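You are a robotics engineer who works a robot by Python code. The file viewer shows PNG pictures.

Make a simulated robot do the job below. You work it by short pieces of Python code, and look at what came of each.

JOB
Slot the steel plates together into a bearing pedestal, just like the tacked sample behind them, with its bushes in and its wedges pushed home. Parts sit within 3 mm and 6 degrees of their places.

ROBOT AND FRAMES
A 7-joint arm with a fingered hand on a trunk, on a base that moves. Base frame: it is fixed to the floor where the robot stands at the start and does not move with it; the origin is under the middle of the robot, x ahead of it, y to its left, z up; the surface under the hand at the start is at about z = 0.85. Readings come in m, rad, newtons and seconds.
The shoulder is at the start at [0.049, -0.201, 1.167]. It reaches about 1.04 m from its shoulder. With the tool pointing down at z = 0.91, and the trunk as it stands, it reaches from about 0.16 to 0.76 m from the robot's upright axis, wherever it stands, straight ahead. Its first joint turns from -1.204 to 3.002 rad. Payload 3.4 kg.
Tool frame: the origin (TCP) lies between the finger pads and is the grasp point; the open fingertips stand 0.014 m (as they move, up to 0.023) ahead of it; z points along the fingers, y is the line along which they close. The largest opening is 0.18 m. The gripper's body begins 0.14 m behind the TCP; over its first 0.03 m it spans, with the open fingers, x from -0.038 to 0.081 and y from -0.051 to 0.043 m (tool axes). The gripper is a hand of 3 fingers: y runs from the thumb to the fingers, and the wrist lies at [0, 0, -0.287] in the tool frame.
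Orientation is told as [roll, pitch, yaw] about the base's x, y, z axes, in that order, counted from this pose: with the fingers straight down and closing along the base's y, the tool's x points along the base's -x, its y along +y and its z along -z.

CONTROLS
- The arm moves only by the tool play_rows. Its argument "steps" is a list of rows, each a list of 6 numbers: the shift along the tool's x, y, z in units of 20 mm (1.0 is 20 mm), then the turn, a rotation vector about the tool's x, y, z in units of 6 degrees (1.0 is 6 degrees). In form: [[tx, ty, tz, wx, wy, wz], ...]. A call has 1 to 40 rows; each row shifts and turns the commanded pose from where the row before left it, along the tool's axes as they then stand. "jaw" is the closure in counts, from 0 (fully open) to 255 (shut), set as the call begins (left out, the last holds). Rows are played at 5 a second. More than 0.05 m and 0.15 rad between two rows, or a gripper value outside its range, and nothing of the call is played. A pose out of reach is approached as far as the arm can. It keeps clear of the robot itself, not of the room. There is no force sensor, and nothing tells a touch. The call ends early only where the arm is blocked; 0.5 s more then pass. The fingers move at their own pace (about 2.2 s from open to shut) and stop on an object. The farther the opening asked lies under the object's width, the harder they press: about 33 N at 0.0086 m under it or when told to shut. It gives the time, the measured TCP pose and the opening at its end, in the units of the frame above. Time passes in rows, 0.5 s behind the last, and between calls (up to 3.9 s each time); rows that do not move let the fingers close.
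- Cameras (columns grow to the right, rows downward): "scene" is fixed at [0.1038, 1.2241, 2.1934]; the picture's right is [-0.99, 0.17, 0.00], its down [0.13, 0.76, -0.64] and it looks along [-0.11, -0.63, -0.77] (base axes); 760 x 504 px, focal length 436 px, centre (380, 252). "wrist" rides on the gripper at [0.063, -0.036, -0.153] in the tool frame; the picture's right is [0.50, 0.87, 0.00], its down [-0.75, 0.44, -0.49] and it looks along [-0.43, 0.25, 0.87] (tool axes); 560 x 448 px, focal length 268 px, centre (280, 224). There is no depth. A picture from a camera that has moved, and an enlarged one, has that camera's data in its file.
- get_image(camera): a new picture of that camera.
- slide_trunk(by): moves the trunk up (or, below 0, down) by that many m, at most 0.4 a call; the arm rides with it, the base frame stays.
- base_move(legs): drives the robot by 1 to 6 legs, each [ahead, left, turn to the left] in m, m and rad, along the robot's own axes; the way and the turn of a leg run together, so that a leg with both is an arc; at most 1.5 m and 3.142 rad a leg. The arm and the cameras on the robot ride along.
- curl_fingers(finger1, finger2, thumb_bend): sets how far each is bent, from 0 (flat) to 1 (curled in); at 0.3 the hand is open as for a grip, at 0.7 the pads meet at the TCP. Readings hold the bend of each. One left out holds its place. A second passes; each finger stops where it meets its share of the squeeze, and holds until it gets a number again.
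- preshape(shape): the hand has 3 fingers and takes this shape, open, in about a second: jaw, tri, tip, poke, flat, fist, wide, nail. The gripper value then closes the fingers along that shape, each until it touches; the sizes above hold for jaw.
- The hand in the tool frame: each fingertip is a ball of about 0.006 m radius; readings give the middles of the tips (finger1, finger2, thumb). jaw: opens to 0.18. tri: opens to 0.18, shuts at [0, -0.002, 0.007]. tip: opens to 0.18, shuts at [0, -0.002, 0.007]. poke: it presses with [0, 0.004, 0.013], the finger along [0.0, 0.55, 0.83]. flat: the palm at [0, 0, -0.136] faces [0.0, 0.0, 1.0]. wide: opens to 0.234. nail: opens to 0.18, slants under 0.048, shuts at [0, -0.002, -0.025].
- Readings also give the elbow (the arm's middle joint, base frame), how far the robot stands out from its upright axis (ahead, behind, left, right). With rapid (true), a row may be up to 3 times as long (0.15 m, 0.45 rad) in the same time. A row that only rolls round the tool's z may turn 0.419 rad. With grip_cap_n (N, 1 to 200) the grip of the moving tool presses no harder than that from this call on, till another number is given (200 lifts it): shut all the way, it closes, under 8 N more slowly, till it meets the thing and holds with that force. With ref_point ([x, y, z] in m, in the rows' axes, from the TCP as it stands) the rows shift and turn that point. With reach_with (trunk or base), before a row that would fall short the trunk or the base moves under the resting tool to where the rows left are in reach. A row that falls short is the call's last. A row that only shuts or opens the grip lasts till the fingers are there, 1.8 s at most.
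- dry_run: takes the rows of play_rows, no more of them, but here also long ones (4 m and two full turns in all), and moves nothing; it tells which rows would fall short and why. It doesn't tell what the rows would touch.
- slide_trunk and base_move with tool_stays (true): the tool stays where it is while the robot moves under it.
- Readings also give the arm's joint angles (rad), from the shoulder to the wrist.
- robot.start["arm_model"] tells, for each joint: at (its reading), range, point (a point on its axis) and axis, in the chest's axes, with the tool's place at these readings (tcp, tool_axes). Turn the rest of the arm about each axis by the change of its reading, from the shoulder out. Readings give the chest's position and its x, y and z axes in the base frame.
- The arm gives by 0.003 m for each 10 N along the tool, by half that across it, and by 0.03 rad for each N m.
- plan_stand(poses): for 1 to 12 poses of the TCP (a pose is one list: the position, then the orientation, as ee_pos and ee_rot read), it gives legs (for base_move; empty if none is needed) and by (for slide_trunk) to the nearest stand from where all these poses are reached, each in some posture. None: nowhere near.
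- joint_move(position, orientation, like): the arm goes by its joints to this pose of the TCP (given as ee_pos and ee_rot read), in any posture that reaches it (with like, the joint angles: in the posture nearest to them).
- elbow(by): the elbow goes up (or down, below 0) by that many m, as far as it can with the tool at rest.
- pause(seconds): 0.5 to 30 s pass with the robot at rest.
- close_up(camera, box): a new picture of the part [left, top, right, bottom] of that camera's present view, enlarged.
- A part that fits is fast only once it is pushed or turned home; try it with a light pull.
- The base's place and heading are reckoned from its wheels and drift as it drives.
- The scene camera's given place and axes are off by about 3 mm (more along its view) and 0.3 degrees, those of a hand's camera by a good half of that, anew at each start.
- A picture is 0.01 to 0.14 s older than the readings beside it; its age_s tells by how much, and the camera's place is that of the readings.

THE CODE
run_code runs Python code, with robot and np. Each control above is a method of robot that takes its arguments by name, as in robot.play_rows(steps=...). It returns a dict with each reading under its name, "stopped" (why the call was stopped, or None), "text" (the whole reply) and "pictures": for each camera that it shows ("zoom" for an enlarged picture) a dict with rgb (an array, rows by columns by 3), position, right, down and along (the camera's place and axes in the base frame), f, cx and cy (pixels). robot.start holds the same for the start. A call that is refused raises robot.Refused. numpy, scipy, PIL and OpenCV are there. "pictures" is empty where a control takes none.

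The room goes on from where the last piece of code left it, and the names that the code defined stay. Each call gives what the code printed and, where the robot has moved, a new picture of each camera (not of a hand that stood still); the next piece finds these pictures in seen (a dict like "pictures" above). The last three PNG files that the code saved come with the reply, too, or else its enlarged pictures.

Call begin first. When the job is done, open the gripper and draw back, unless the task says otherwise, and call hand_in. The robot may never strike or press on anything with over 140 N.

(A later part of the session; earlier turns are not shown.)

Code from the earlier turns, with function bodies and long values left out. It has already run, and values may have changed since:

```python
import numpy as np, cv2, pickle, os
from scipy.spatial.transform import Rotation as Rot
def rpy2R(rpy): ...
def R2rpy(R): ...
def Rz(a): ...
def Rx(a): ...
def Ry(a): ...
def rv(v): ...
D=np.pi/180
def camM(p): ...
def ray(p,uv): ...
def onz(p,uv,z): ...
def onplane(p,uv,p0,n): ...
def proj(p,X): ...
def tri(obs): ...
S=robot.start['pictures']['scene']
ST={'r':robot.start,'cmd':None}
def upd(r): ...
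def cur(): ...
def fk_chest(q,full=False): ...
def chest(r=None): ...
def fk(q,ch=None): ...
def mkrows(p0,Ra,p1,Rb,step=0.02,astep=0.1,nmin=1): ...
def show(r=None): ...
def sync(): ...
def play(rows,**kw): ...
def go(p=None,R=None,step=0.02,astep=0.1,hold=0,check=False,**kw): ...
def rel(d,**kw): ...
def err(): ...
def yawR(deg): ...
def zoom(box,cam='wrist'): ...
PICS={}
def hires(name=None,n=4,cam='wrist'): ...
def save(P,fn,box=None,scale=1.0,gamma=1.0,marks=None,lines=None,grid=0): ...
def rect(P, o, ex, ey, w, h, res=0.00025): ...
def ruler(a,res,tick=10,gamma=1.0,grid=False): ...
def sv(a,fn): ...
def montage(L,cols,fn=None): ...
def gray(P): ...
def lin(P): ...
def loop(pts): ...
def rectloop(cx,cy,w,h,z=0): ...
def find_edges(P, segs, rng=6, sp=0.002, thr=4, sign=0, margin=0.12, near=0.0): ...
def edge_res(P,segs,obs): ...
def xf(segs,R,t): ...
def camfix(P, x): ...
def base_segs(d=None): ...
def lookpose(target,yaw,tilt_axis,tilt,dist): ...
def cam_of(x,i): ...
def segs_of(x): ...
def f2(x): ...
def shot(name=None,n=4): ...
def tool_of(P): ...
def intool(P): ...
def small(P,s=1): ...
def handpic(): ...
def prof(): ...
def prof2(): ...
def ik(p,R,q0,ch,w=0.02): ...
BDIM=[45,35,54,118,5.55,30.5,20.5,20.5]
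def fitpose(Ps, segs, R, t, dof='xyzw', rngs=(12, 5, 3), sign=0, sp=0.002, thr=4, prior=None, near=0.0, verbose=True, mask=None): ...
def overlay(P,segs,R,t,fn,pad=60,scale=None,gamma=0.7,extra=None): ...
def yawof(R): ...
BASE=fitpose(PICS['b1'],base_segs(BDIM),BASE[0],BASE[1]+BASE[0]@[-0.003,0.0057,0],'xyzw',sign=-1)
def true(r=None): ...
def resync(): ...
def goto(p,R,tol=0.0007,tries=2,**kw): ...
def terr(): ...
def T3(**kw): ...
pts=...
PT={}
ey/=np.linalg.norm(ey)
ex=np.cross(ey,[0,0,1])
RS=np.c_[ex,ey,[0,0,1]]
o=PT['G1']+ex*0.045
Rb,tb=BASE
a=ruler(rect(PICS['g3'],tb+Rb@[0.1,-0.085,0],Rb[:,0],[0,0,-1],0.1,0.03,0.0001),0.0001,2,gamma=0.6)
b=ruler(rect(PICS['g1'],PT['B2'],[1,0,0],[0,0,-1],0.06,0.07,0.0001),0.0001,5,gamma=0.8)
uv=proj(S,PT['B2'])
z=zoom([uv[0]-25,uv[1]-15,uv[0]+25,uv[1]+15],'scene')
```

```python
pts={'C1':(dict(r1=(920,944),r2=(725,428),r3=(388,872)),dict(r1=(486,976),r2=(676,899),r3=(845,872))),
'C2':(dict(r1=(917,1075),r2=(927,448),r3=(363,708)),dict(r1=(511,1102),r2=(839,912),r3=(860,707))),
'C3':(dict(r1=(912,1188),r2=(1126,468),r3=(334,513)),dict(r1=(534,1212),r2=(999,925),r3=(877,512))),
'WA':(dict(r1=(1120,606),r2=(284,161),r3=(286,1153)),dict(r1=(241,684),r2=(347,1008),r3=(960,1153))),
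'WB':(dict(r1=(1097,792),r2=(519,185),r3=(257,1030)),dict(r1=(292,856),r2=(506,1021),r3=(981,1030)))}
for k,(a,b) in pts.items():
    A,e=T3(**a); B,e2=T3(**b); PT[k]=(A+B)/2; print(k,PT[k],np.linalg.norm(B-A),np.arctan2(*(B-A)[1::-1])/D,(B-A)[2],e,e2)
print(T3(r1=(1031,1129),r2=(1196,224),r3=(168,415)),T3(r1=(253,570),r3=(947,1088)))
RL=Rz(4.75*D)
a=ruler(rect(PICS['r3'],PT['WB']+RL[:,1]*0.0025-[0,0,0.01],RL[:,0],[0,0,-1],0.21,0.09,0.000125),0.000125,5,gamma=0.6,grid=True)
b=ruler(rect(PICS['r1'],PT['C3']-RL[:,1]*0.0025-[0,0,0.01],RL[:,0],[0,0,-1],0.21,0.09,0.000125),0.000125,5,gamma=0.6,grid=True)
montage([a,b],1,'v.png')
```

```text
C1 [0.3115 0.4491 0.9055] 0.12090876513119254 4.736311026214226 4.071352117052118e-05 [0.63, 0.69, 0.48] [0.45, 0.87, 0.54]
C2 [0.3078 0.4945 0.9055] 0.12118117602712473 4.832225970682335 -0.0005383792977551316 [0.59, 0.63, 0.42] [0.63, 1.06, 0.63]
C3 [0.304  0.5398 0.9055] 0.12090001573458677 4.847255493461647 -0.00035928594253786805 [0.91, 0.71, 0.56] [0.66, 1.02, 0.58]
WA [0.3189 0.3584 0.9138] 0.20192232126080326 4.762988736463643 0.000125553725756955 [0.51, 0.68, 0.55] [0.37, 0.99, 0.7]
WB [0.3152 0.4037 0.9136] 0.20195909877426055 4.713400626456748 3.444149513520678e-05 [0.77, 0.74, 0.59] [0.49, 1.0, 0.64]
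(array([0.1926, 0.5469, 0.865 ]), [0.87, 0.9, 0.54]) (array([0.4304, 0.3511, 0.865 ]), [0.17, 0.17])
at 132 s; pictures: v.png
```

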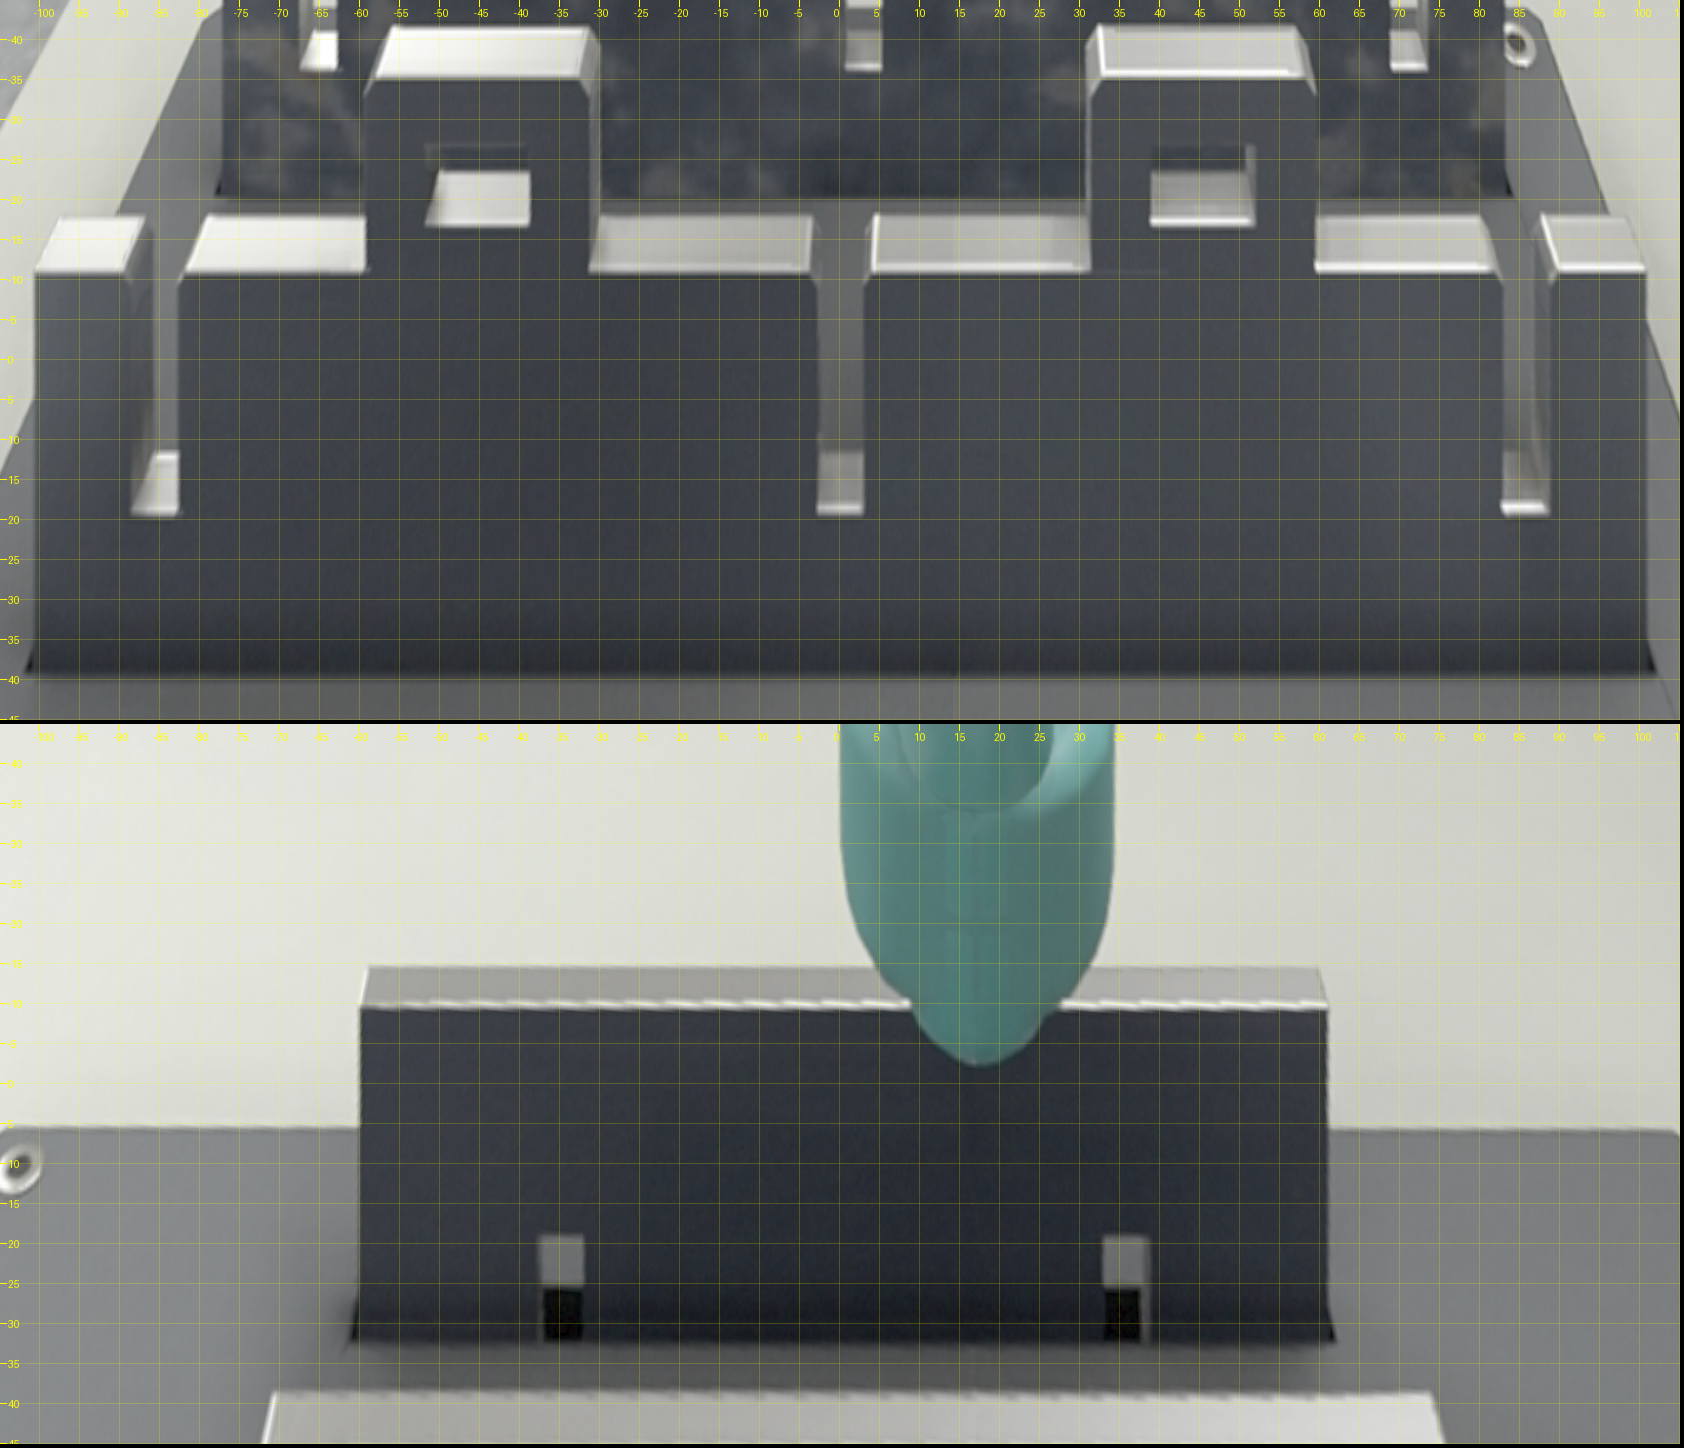

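```python
lib10 = r'''
def prism(poly,th=5.0):
    # poly: (x,z) in mm, counter-clockwise seen with x to the right and z up; returns edges with their two face normals
    E=[]; n=len(poly); p=np.array(poly,float)/1000; h=th/2000
    N=[]
    for i in range(n):
        d=p[(i+1)%n]-p[i]; d/=np.linalg.norm(d); N.append(np.array([d[1],0,-d[0]]))
    for i in range(n):
        a,b=p[i],p[(i+1)%n]
        for s in(-1,1): E.append((np.array([a[0],s*h,a[1]]),np.array([b[0],s*h,b[1]]),N[i],np.array([0,s,0.])))
        if N[i]@N[i-1]<0.9: E.append((np.array([a[0],-h,a[1]]),np.array([a[0],h,a[1]]),N[i],N[i-1]))
    return E
def visible(E,P,R,t,minlen=0.003,cosmin=0.03):
    c=R.T@(np.array(P['position'])-t); out=[]
    for a,b,n1,n2 in E:
        v=c-(a+b)/2; v/=np.linalg.norm(v)
        if max(n1@v,n2@v)>cosmin and np.linalg.norm(b-a)>=minlen: out.append((a,b))
    return out
def tealmask(P):
    if 'm' not in P:
        a=cv2.GaussianBlur(P['rgb'],(0,0),1.5).astype(int); m=((a[...,1]-a[...,0]>22)&(a[...,2]-a[...,0]>14)).astype(np.uint8)
        m=cv2.morphologyEx(m,cv2.MORPH_OPEN,np.ones((3,3),np.uint8))
        P['m']=cv2.erode(m,np.ones((7,7),np.uint8))>0
        P['m2']=cv2.dilate(m,np.ones((7,7),np.uint8))>0
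    return P['m']
def notteal(P,uv): return not tealmask(P)[int(uv[1]),int(uv[0])]
def offteal(P,uv):
    tealmask(P); return not P['m2'][int(uv[1]),int(uv[0])]
def toolR(xdir):
    x=np.array([xdir[0],xdir[1],0.]); x/=np.linalg.norm(x); z=np.array([0,0,-1.]); return np.c_[x,np.cross(z,x),z]
def tyaw(R): return R2rpy(R)[2]/D
def goyaw(p,y0,y1,**kw):
    # go to p while the yaw runs from y0 to y1 (degrees, not wrapped)
    p0=ST['cmd'][0].copy(); n=int(np.ceil(max(abs(y1-y0),1)/120)); rows=[]; pa,Ra=ST['cmd']
    for i in range(1,n+1):
        pb=p0+(np.array(p)-p0)*i/n; Rb=yawR(y0+(y1-y0)*i/n); rows+=mkrows(pa,Ra,pb,Rb,kw.get('step',0.025),0.14); pa,Ra=pb,Rb
    d=robot.dry_run(steps=rows[:40])
    if 'every row is in reach' not in d['text']: print(d['text']); raise RuntimeError('reach')
    r=play(rows,**{k:v for k,v in kw.items() if k!='step'})
    if r['stopped']: show(); raise RuntimeError('stopped')
    return r
'''
open('lib10.py','w').write(lib10); exec(lib10)
GUS=prism([(-16,0),(26,0),(26,8),(-6,48),(-16,48)])
GP={}
for k in ('G1','G2','G3','G4'):
    t=PT[k]+RS@[0.011,0,-0.048]; GP[k]=(RS.copy(),t)
Rg,tg=GP['G1']; Rt=toolR(Rg[:,0]); print(tyaw(Rt))
go([0.33,0.25,1.03],yawR(-130),astep=0.14,step=0.03,check=True)
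pg=tg+[0,0,0.029]+Rt[:,1]*0.0028
go(pg+[0,0,0.08],Rt,astep=0.14,step=0.03,check=True,jaw=226)
goto(pg+[0,0,0.05],Rt); show(); print(terr(),ST['r']['fingertips'])
P=shot('h1')
sg=visible(GUS,P,Rg,tg)
overlay(P,sg,Rg,tg,'v.png',pad=200)
```

```text
-175.25095024595012
t 139.9 pos [ 0.2823 -0.0574  0.937 ] rpy° [  -0.06   -0.06 -174.98] w 0.0208 q [ 1.98  1.24 -1.8   1.94  1.69 -1.61  2.17]  
(array([-0.6,  0.3,  0.5]), array([0.05, 0.06, 0.27])) [[0.013, 0.0094, 0.0069], [-0.014, 0.0073, 0.0074], [-0.0001, -0.0171, 0.0069]]
at 140 s; pictures: scene, wrist, v.png
```

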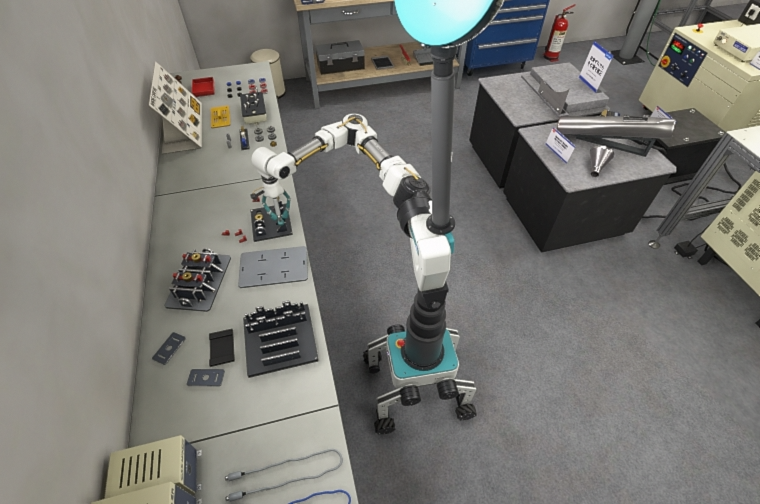

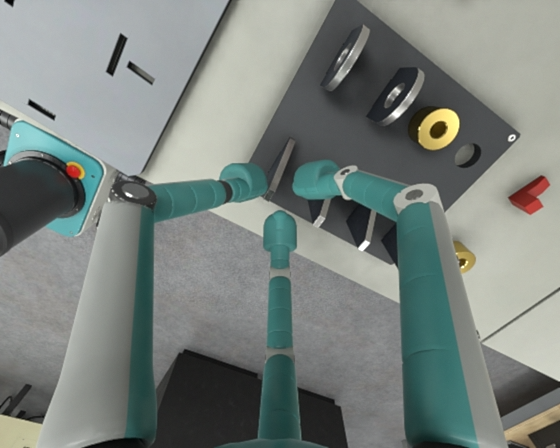

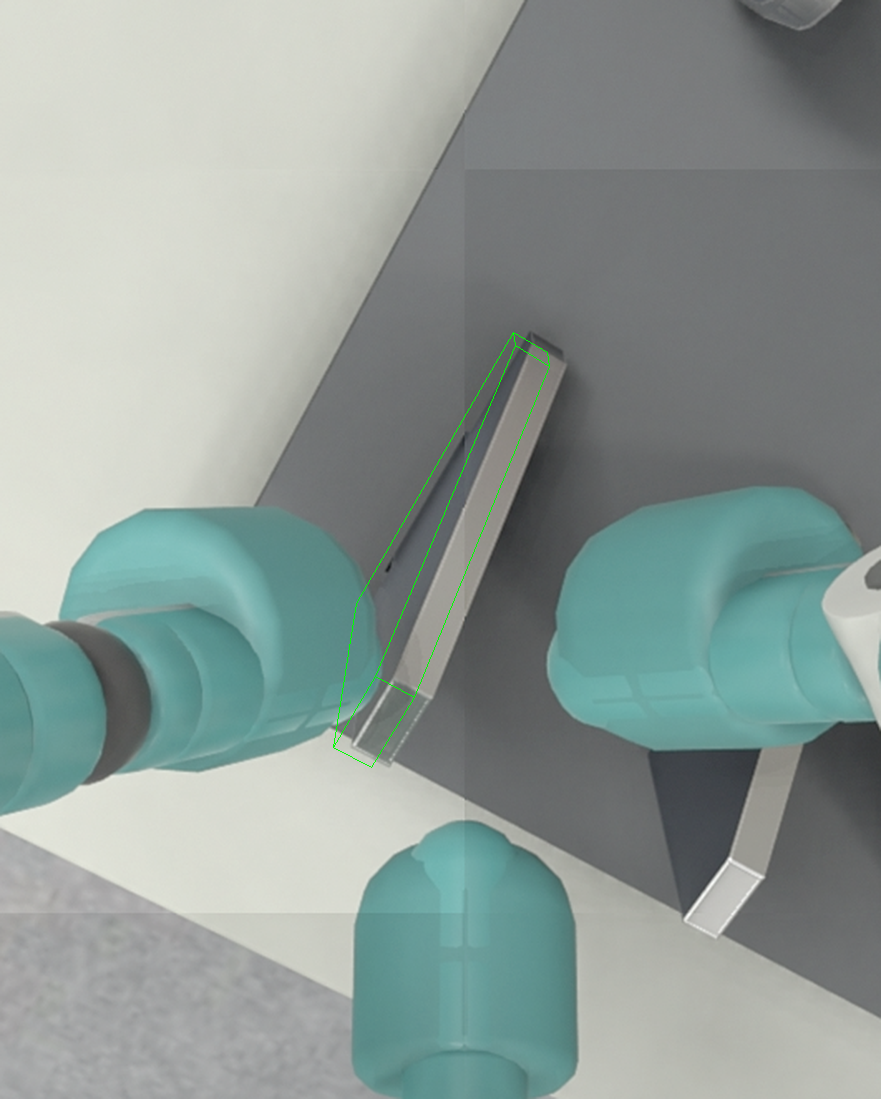

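```python
print(ST['r']['robot x, y, heading'],ST['r']['chest position'],ST['r']['chest axes'])
for n in ('b1','g3','r3','h1'):
    print(n,end=' '); fitpose(PICS[n],base_segs(BDIM),*BASE,'xy',rngs=(14,6,3),sign=-1,mask=offteal)
for n in ('g1','g2','g3','h1'):
    P=PICS[n]; print(n,end=' ')
    fitpose(P,[s for k in GP for s in xf(visible(GUS,P,*GP[k]),*GP[k])],np.eye(3),np.zeros(3),'xy',rngs=(14,6,3),mask=offteal)
```

```text
[-0.2506, 0.3522, -0.006] [-0.2196, 0.3477, 1.1717] [[0.9954, -0.006, -0.0957], [0.0065, 1.0, 0.0055], [0.0956, -0.0061, 0.9954]]
b1 fit d(mm) [ 0. -0.  0.] turn° [0. 0. 0.] n [275] inl 0.98 med 0.08
g3 fit d(mm) [ 0.04 -2.72  0.  ] turn° [0. 0. 0.] n [178] inl 0.92 med 0.36
r3 fit d(mm) [0.09 0.87 0.  ] turn° [0. 0. 0.] n [217] inl 1.00 med 0.36
h1 fit d(mm) [ 1.43 -1.98  0.  ] turn° [0. 0. 0.] n [85] inl 0.98 med 0.36
g1 fit d(mm) [-0.79  0.05  0.  ] turn° [0. 0. 0.] n [472] inl 0.84 med 0.41
g2 fit d(mm) [0.64 0.03 0.  ] turn° [0. 0. 0.] n [495] inl 0.86 med 0.43
g3 fit d(mm) [0.32 0.11 0.  ] turn° [0. 0. 0.] n [461] inl 0.84 med 0.42
h1 fit d(mm) [ 1.45 -1.58  0.  ] turn° [0. 0. 0.] n [253] inl 0.84 med 0.32
at 140 s; pictures: none, as the robot has not moved
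```

```python
P=PICS['h1']
Rg,tg=fitpose(P,visible(GUS,P,*GP['G1']),*GP['G1'],'xyw',rngs=(14,6,3),mask=offteal)
ST['cmd']=tool_of(P)
Rt=toolR(Rg[:,0]); pg=tg+[0,0,0.029]+Rt[:,1]*0.0028
go(pg+[0,0,0.03],Rt,step=0.01); go(pg,Rt,step=0.008,hold=2); show(); print(terr())
P=shot('h2')
Rg2,tg2=fitpose(P,visible(GUS,P,Rg,tg),Rg,tg,'xy',rngs=(10,6,3),mask=notteal)
pt,Rtt=tool_of(P); print('in tool',Rtt.T@(tg2-pt))
overlay(P,visible(GUS,P,Rg2,tg2),Rg2,tg2,'v.png',pad=200)
def scn(X,fn=None,w=45):
    uv=proj(S,X); z=zoom([uv[0]-w,uv[1]-w*504/760,uv[0]+w,uv[1]+w*504/760],'scene')
    if fn: save(z,fn,scale=1.4,gamma=0.8)
    return z
scn(tg,'v2.png');
```

```text
fit d(mm) [ 1.38 -1.55  0.  ] turn° [ 0.  0. -0.] n [97] inl 0.79 med 0.38
t 142.1 pos [ 0.2819 -0.0581  0.886 ] rpy° [   0.17    0.29 -175.33] w 0.0208 q [ 1.89  1.25 -1.82  1.96  1.61 -1.51  2.19]  
(array([-2.4,  1.1, -0.5]), array([-0.15, -0.3 , -0.07]))
fit d(mm) [-1.28  0.16  0.  ] turn° [0. 0. 0.] n [111] inl 0.91 med 0.40
in tool [-0.001  -0.0025  0.0279]
at 142 s; pictures: scene, wrist, v.png, v2.png
```

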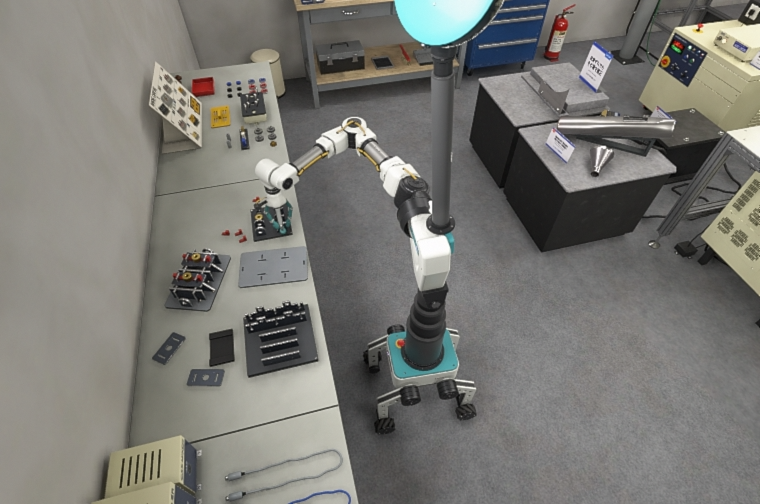

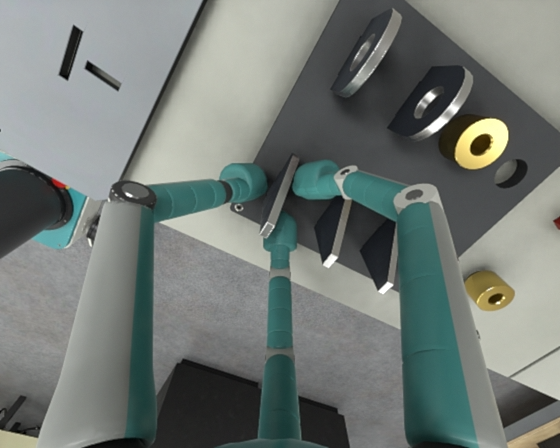

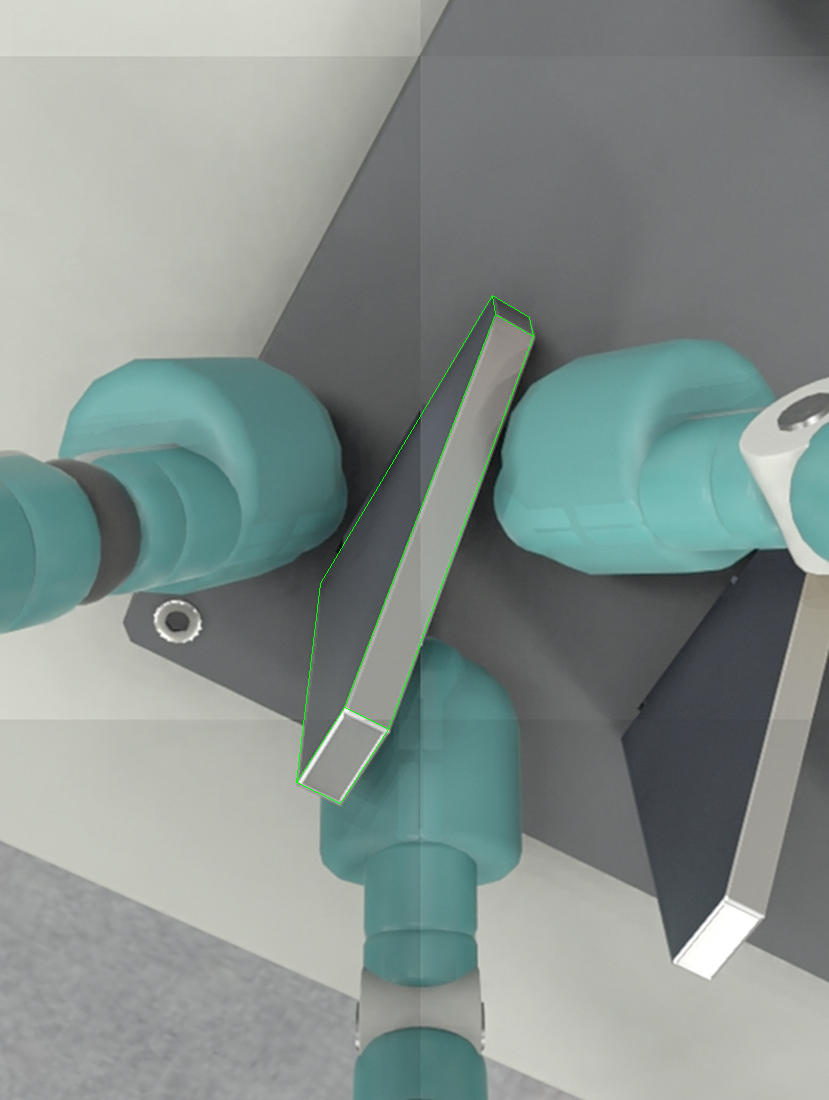

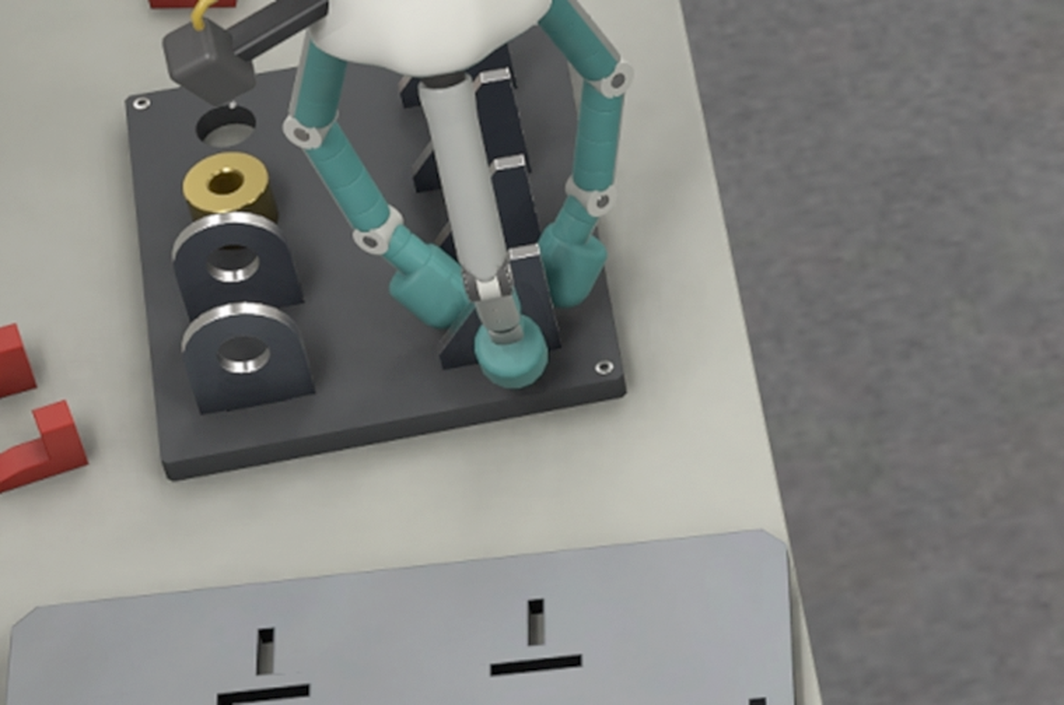

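```python
r=play([[0]*6]*5,jaw=255,grip_cap_n=25); show(); print(r['fingertips'],r['bend'])
P=shot('h3')
Rg3,tg3=fitpose(P,visible(GUS,P,Rg2,tg2),Rg2,tg2,'xyzuvw',rngs=(10,6,3),mask=notteal,prior=[.002]*3+[.05]*3)
overlay(P,visible(GUS,P,Rg3,tg3),Rg3,tg3,'v.png',pad=120)
rel([0,0,0.012],step=0.003); rel([0,0,0.045],step=0.01,hold=2); show(); print(ST['r']['fingertips'])
P=shot('h4')
pt,Rtt=tool_of(PICS['h3']); H=(Rtt.T@Rg3,Rtt.T@(tg3-pt))
T=intool(P); H=fitpose(T,visible(GUS,T,*H),*H,'xyzuvw',rngs=(12,6,3),mask=notteal,prior=[.002]*3+[.05]*3)
print(H[1],Rot.from_matrix(np.diag([1,-1,-1])@H[0]).as_rotvec()/D)
overlay(T,visible(GUS,T,*H),*H,'v2.png',pad=120)
scn(cur()[0],'v3.png');
```

```text
t 143.7 pos [ 0.2818 -0.0581  0.8855] rpy° [   0.17    0.29 -175.33] w 0.0067 q [ 1.89  1.25 -1.82  1.96  1.61 -1.51  2.19]  
[[0.0033, 0.0035, 0.0048], [-0.0034, 0.004, 0.0062], [-0.0001, -0.0085, 0.0058]] [0.71, 0.71, 0.68]
fit d(mm) [ 0.67 -0.16  2.01] turn° [ 0.54 -0.28 -0.11] n [91] inl 0.92 med 0.19
t 146.5 pos [ 0.2821 -0.0573  0.944 ] rpy° [   0.17    0.29 -175.33] w 0.0067 q [ 1.95  1.24 -1.76  1.95  1.68 -1.62  2.19]  
[[0.0033, 0.0035, 0.0048], [-0.0034, 0.004, 0.0062], [-0.0001, -0.0085, 0.0058]]
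fit d(mm) [ 0.   -0.12 -0.06] turn° [ 0.16  0.11 -0.2 ] n [85] inl 0.95 med 0.13
[-0.0002 -0.0024  0.0254] [ 0.9713  0.0601 -0.2608]
at 147 s; pictures: scene, wrist, v.png, v2.png, v3.png
```

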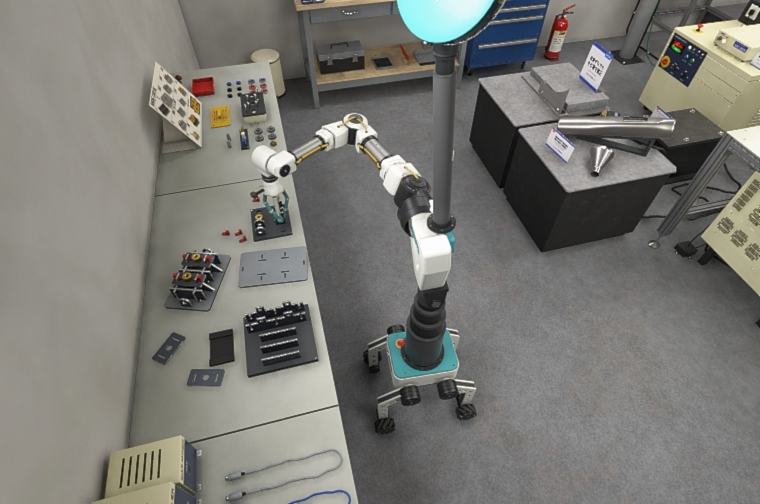

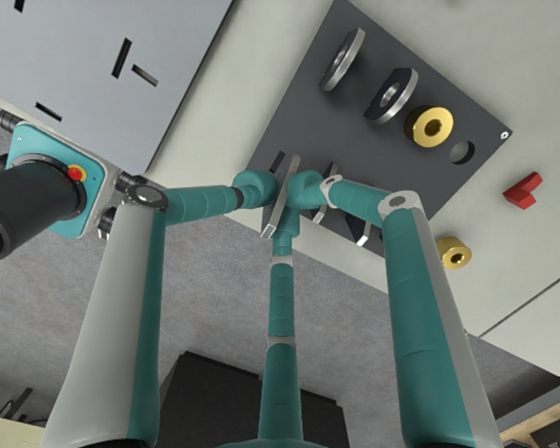

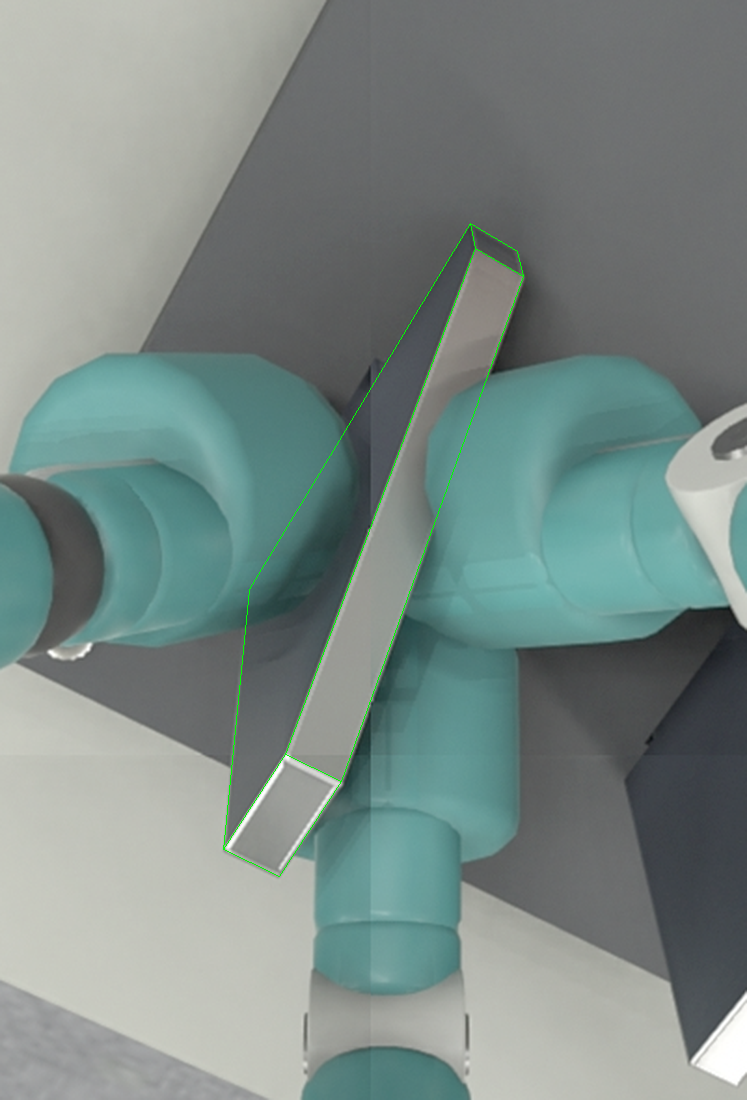

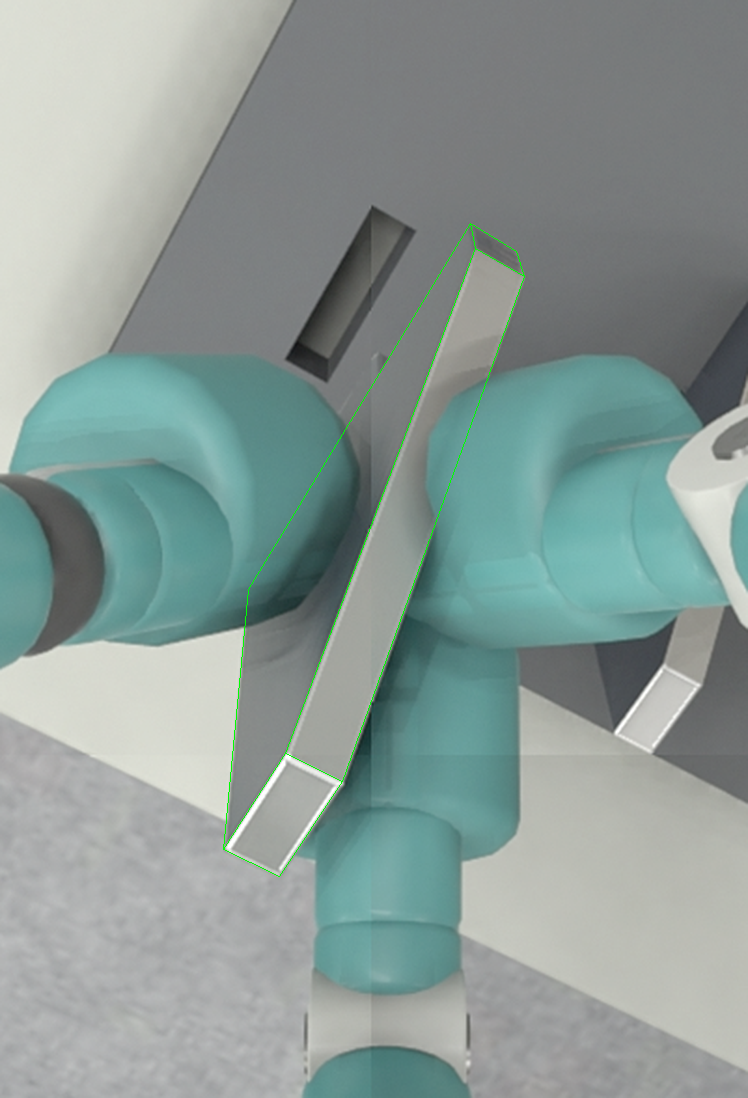

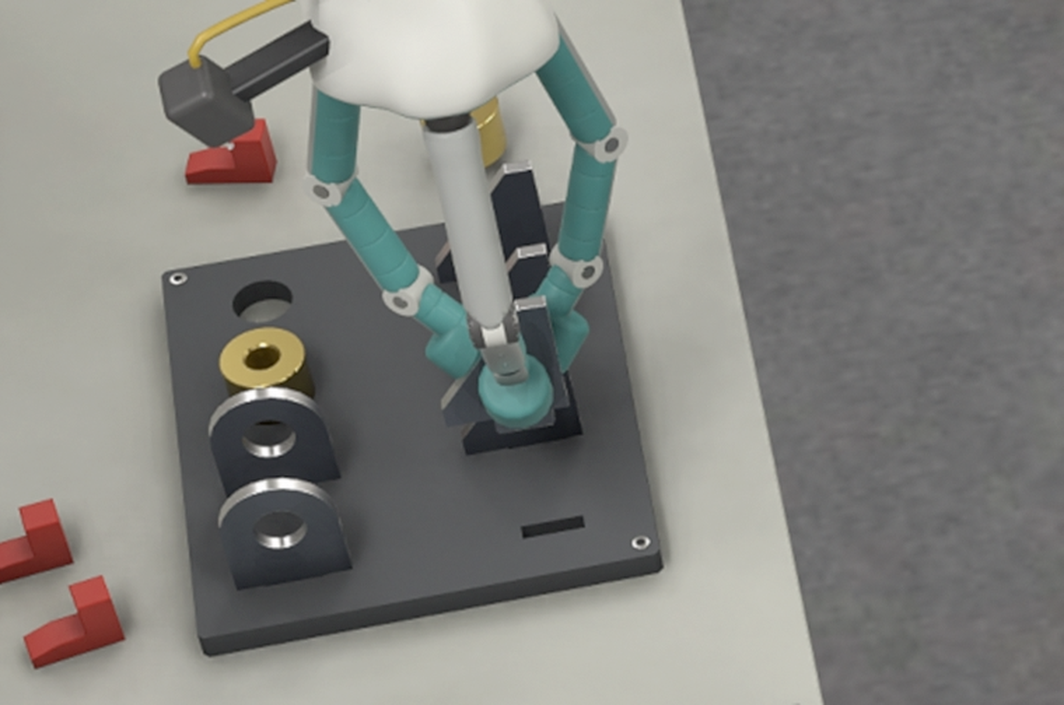

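```python
lib11 = r'''
def mul(A,B): return (A[0]@B[0],A[0]@B[1]+A[1])
def inv(A): return (A[0].T,-A[0].T@A[1])
def toolT(P):
    p,R=tool_of(P); return (R,p)
def dpose(A,B):
    # A against B, in B's axes
    E=mul(inv(B),A); return E[1]*1000,Rot.from_matrix(E[0]).as_rotvec()/D
def fmt(d): return 'mm %s deg %s'%(np.round(d[0],2),np.round(d[1],2))
def freeof(P,polys,pad=5):
    m=np.zeros(P['rgb'].shape[:2],np.uint8)
    for X in polys:
        X=np.array(X)
        if np.any((X-P['position'])@P['along']<0.02): continue
        cv2.fillConvexPoly(m,cv2.convexHull(proj(P,X).astype(np.int32)),1)
    m=cv2.dilate(m,np.ones((2*pad+1,2*pad+1),np.uint8))
    return lambda P_,uv: m[int(uv[1]),int(uv[0])]==0 and offteal(P,uv)
def cloud(E,T): return np.array([T[0]@e[k]+T[1] for e in E for k in (0,1)])
OUT=loop([[-.122,-.085,0],[.122,-.085,0],[.13,-.077,0],[.13,.077,0],[.122,.085,0],[-.122,.085,0],[-.13,.077,0],[-.13,-.077,0]])
PLACED={}
def fitbase(P,B,hide=(),verbose=False,rngs=(16,6,3)):
    mk=freeof(P,list(hide)+[cloud(E,mul(B,T)) for E,T in PLACED.values()],pad=8)
    segs=base_segs(BDIM)
    B=fitpose(P,segs,*B,'xyw',rngs=rngs[:2],sign=-1,mask=mk,verbose=False,prior=[.003]*3+[.004]*3)
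    return fitpose(P,segs,*B,'xyzuvw',rngs=rngs[1:],sign=-1,mask=mk,verbose=verbose,prior=[.002]*3+[.002]*3)
def fithand(P,E,H,verbose=False,rngs=(8,4,3),prior=[.002]*3+[.05]*3,mask=offteal,**kw):
    T=intool(P); return fitpose(T,visible(E,T,*H),*H,'xyzuvw',rngs=rngs,mask=mask,prior=prior,verbose=verbose,**kw)
'''
open('lib11.py','w').write(lib11); exec(lib11)
def gus_target(sx,sy): return (Rz(sy*np.pi/2),np.array([sx*0.045,sy*0.054,0]))
TG=gus_target(-1,1)
def toolfor(B,TG,H,dz):
    Tt=mul(mul(B,(TG[0],TG[1]+[0,0,dz])),inv(H)); return Tt[1],Tt[0]
p,R=toolfor(BASE,TG,H,0.06)
go(p,R,step=0.02,astep=0.12,check=True)
p,R=toolfor(BASE,TG,H,0.016); go(p,R,step=0.01,hold=3); show()
P=shot('i1'); H=fithand(P,GUS,H,True); W_=mul(toolT(P),H); B=fitbase(P,BASE,[cloud(GUS,W_)],True)
print(fmt(dpose(W_,mul(B,TG))))
overlay(P,visible(GUS,P,*W_),*W_,'v.png',pad=150,extra=[proj(P,np.array(s)) for s in xf(base_segs(BDIM),*B)])
scn(W_[1],'v3.png',30);
```

```text
t 151.5 pos [0.2847 0.1789 0.8994] rpy° [  1.2    0.23 -91.67] w 0.0067 q [ 1.83  0.86 -1.71  2.12  1.63 -1.5   1.27]  
fit d(mm) [-0.06  0.13  0.76] turn° [ 0.21 -0.4   0.19] n [74] inl 0.97 med 0.12
fit d(mm) [ 0.01 -0.01 -0.01] turn° [ 0.01  0.02 -0.01] n [188] inl 0.98 med 0.21
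mm [ 1.    0.37 14.73] deg [ 0.02 -0.5  -0.1 ]
at 152 s; pictures: scene, wrist, v.png, v3.png
```

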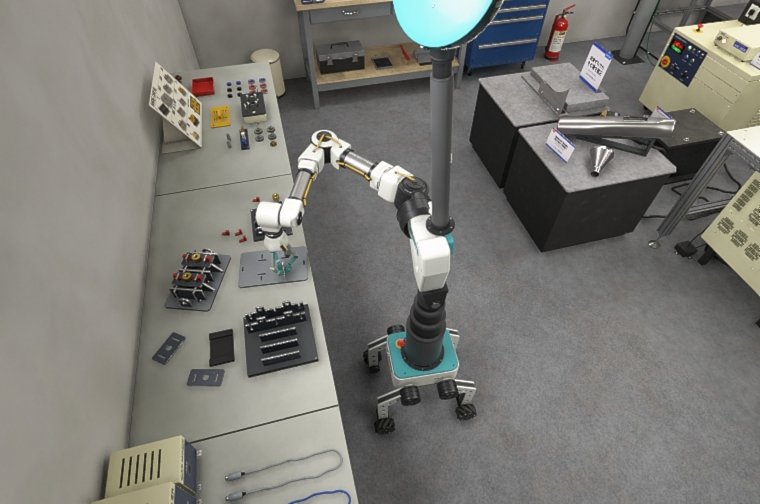

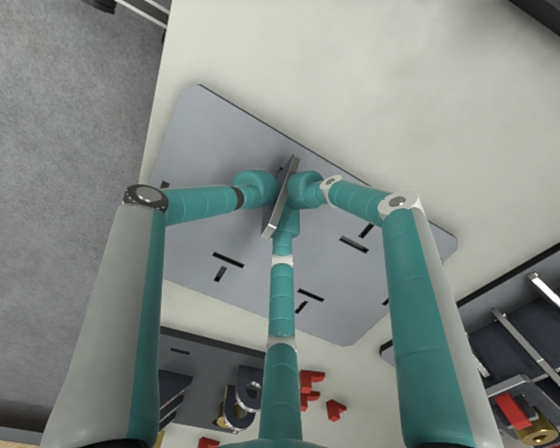

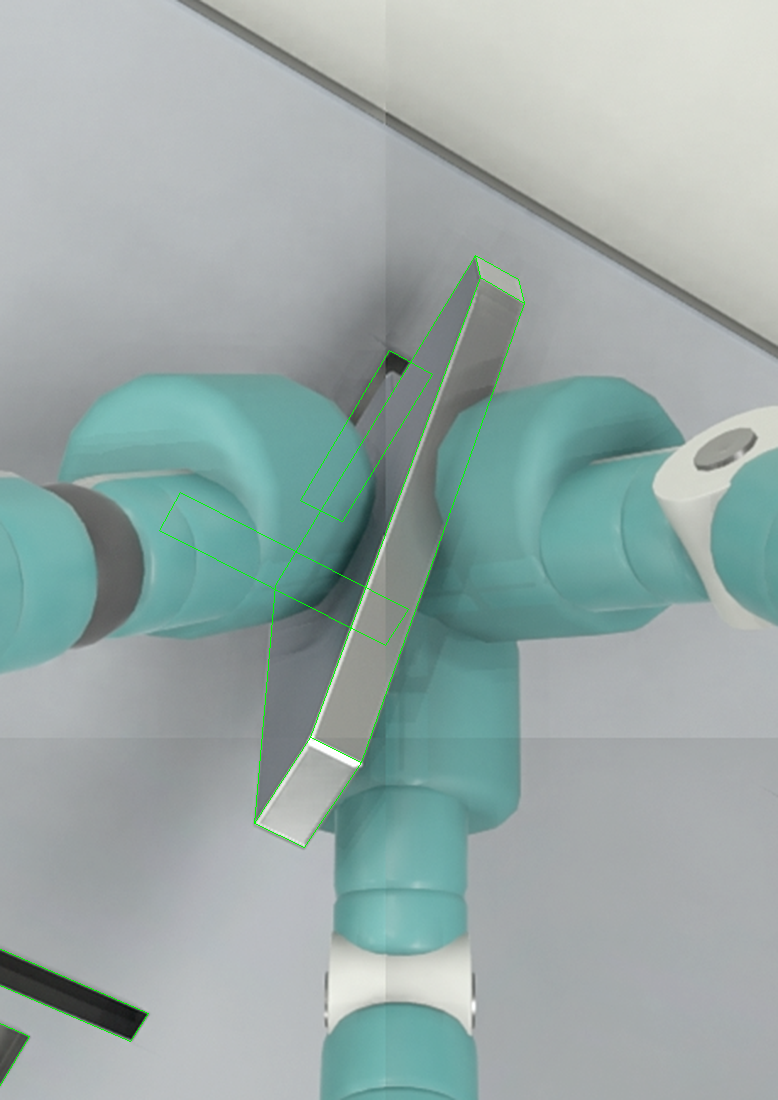

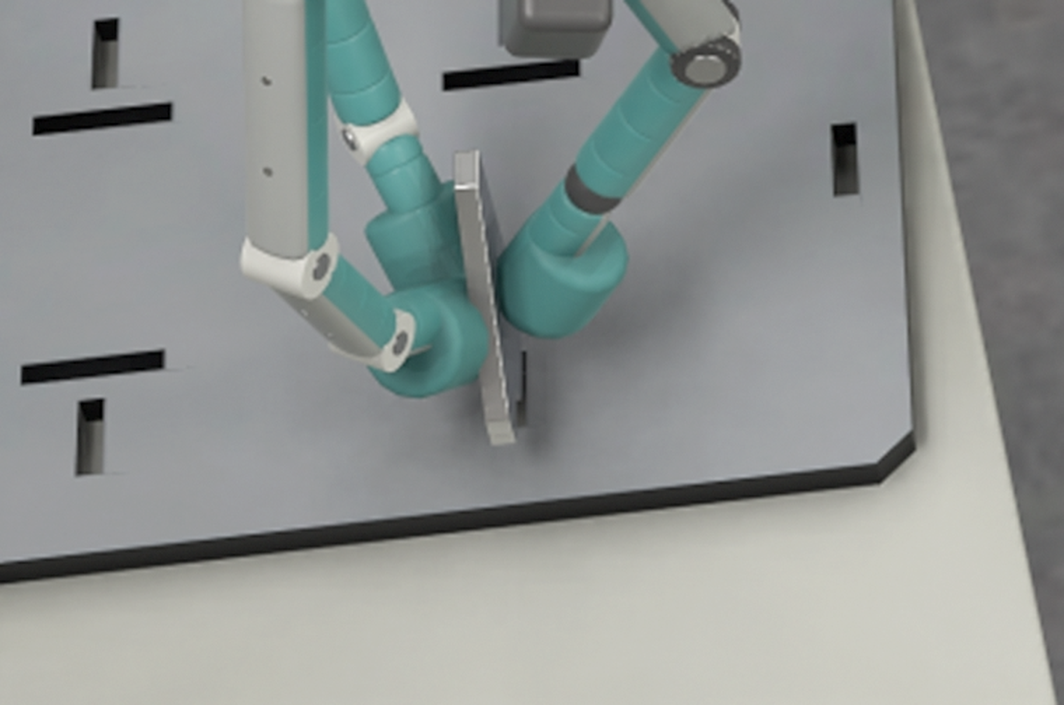

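```python
lib12 = r'''
def nudge(W,Wt,gain=1.0,step=0.004,hold=2,rot=1.0):
    # move the tool so that the held part goes from W to Wt (both in the picture's frame); TT is the tool in that picture
    Rt,pt=ST['TT']; dR=rv(Rot.from_matrix(Wt[0]@W[0].T).as_rotvec()*rot*gain)
    pn=W[1]+(Wt[1]-W[1])*gain+dR@(pt-W[1])
    pc,Rc=ST['cmd']; return go(pc+(pn-pt),dR@Rc,step=step,astep=0.03,hold=hold)
def lift(T,dz): return (T[0],T[1]+np.array([0,0,dz]))
def measure(E,H,TG,B,name=None,verbose=False,**kw):
    P=shot(name); ST['TT']=toolT(P); H=fithand(P,E,H,verbose,**kw); W=mul(ST['TT'],H); B=fitbase(P,B,[cloud(E,W)],verbose)
    d=dpose(W,mul(B,TG)); print('part-seat',fmt(d),'| in hand',np.round(H[1]*1000,2),np.round(Rot.from_matrix(H[0]@HREF[0].T).as_rotvec()/D,2))
    return P,H,W,B,d
'''
open('lib12.py','w').write(lib12); exec(lib12)
HREF=H; ST['TT']=toolT(P)
nudge(W_,mul(B,lift(TG,0.010)))
for i in range(3):
    P,H,W_,B,d=measure(GUS,H,TG,B,'i2')
    if abs(d[0][1])<0.1 and abs(d[0][0])<0.2: break
    nudge(W_,mul(B,lift(TG,0.010)))
Tt=mul(B,TG)
a=ruler(rect(P,W_[1]+W_[0]@[0.005,0.0025,0],W_[0][:,0],-W_[0][:,2],0.05,0.03,0.00005),0.00005,2,gamma=0.7)
sv(a,'v2.png')
uv=proj(P,Tt[1]+Tt[0]@[0.008,0,0]); save(P,'v.png',box=[uv[0]-80,uv[1]-80,uv[0]+80,uv[1]+80],scale=6,gamma=0.7)
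scn(W_[1],'v3.png',20);
```

```text
part-seat mm [ 0.83 -0.06  9.46] deg [ 0.25 -0.23  0.39] | in hand [-0.29 -2.23 26.44] [ 0.08  0.2  -0.03]
part-seat mm [-0.34 -0.55  9.52] deg [-0.2   0.11 -0.13] | in hand [-0.26 -2.25 26.49] [ 0.12  0.27 -0.  ]
part-seat mm [-0.19  0.07  9.95] deg [-0.14  0.1  -0.19] | in hand [-0.27 -2.25 26.59] [0.16 0.33 0.02]
at 154 s; pictures: scene, wrist, v2.png, v.png, v3.png
```

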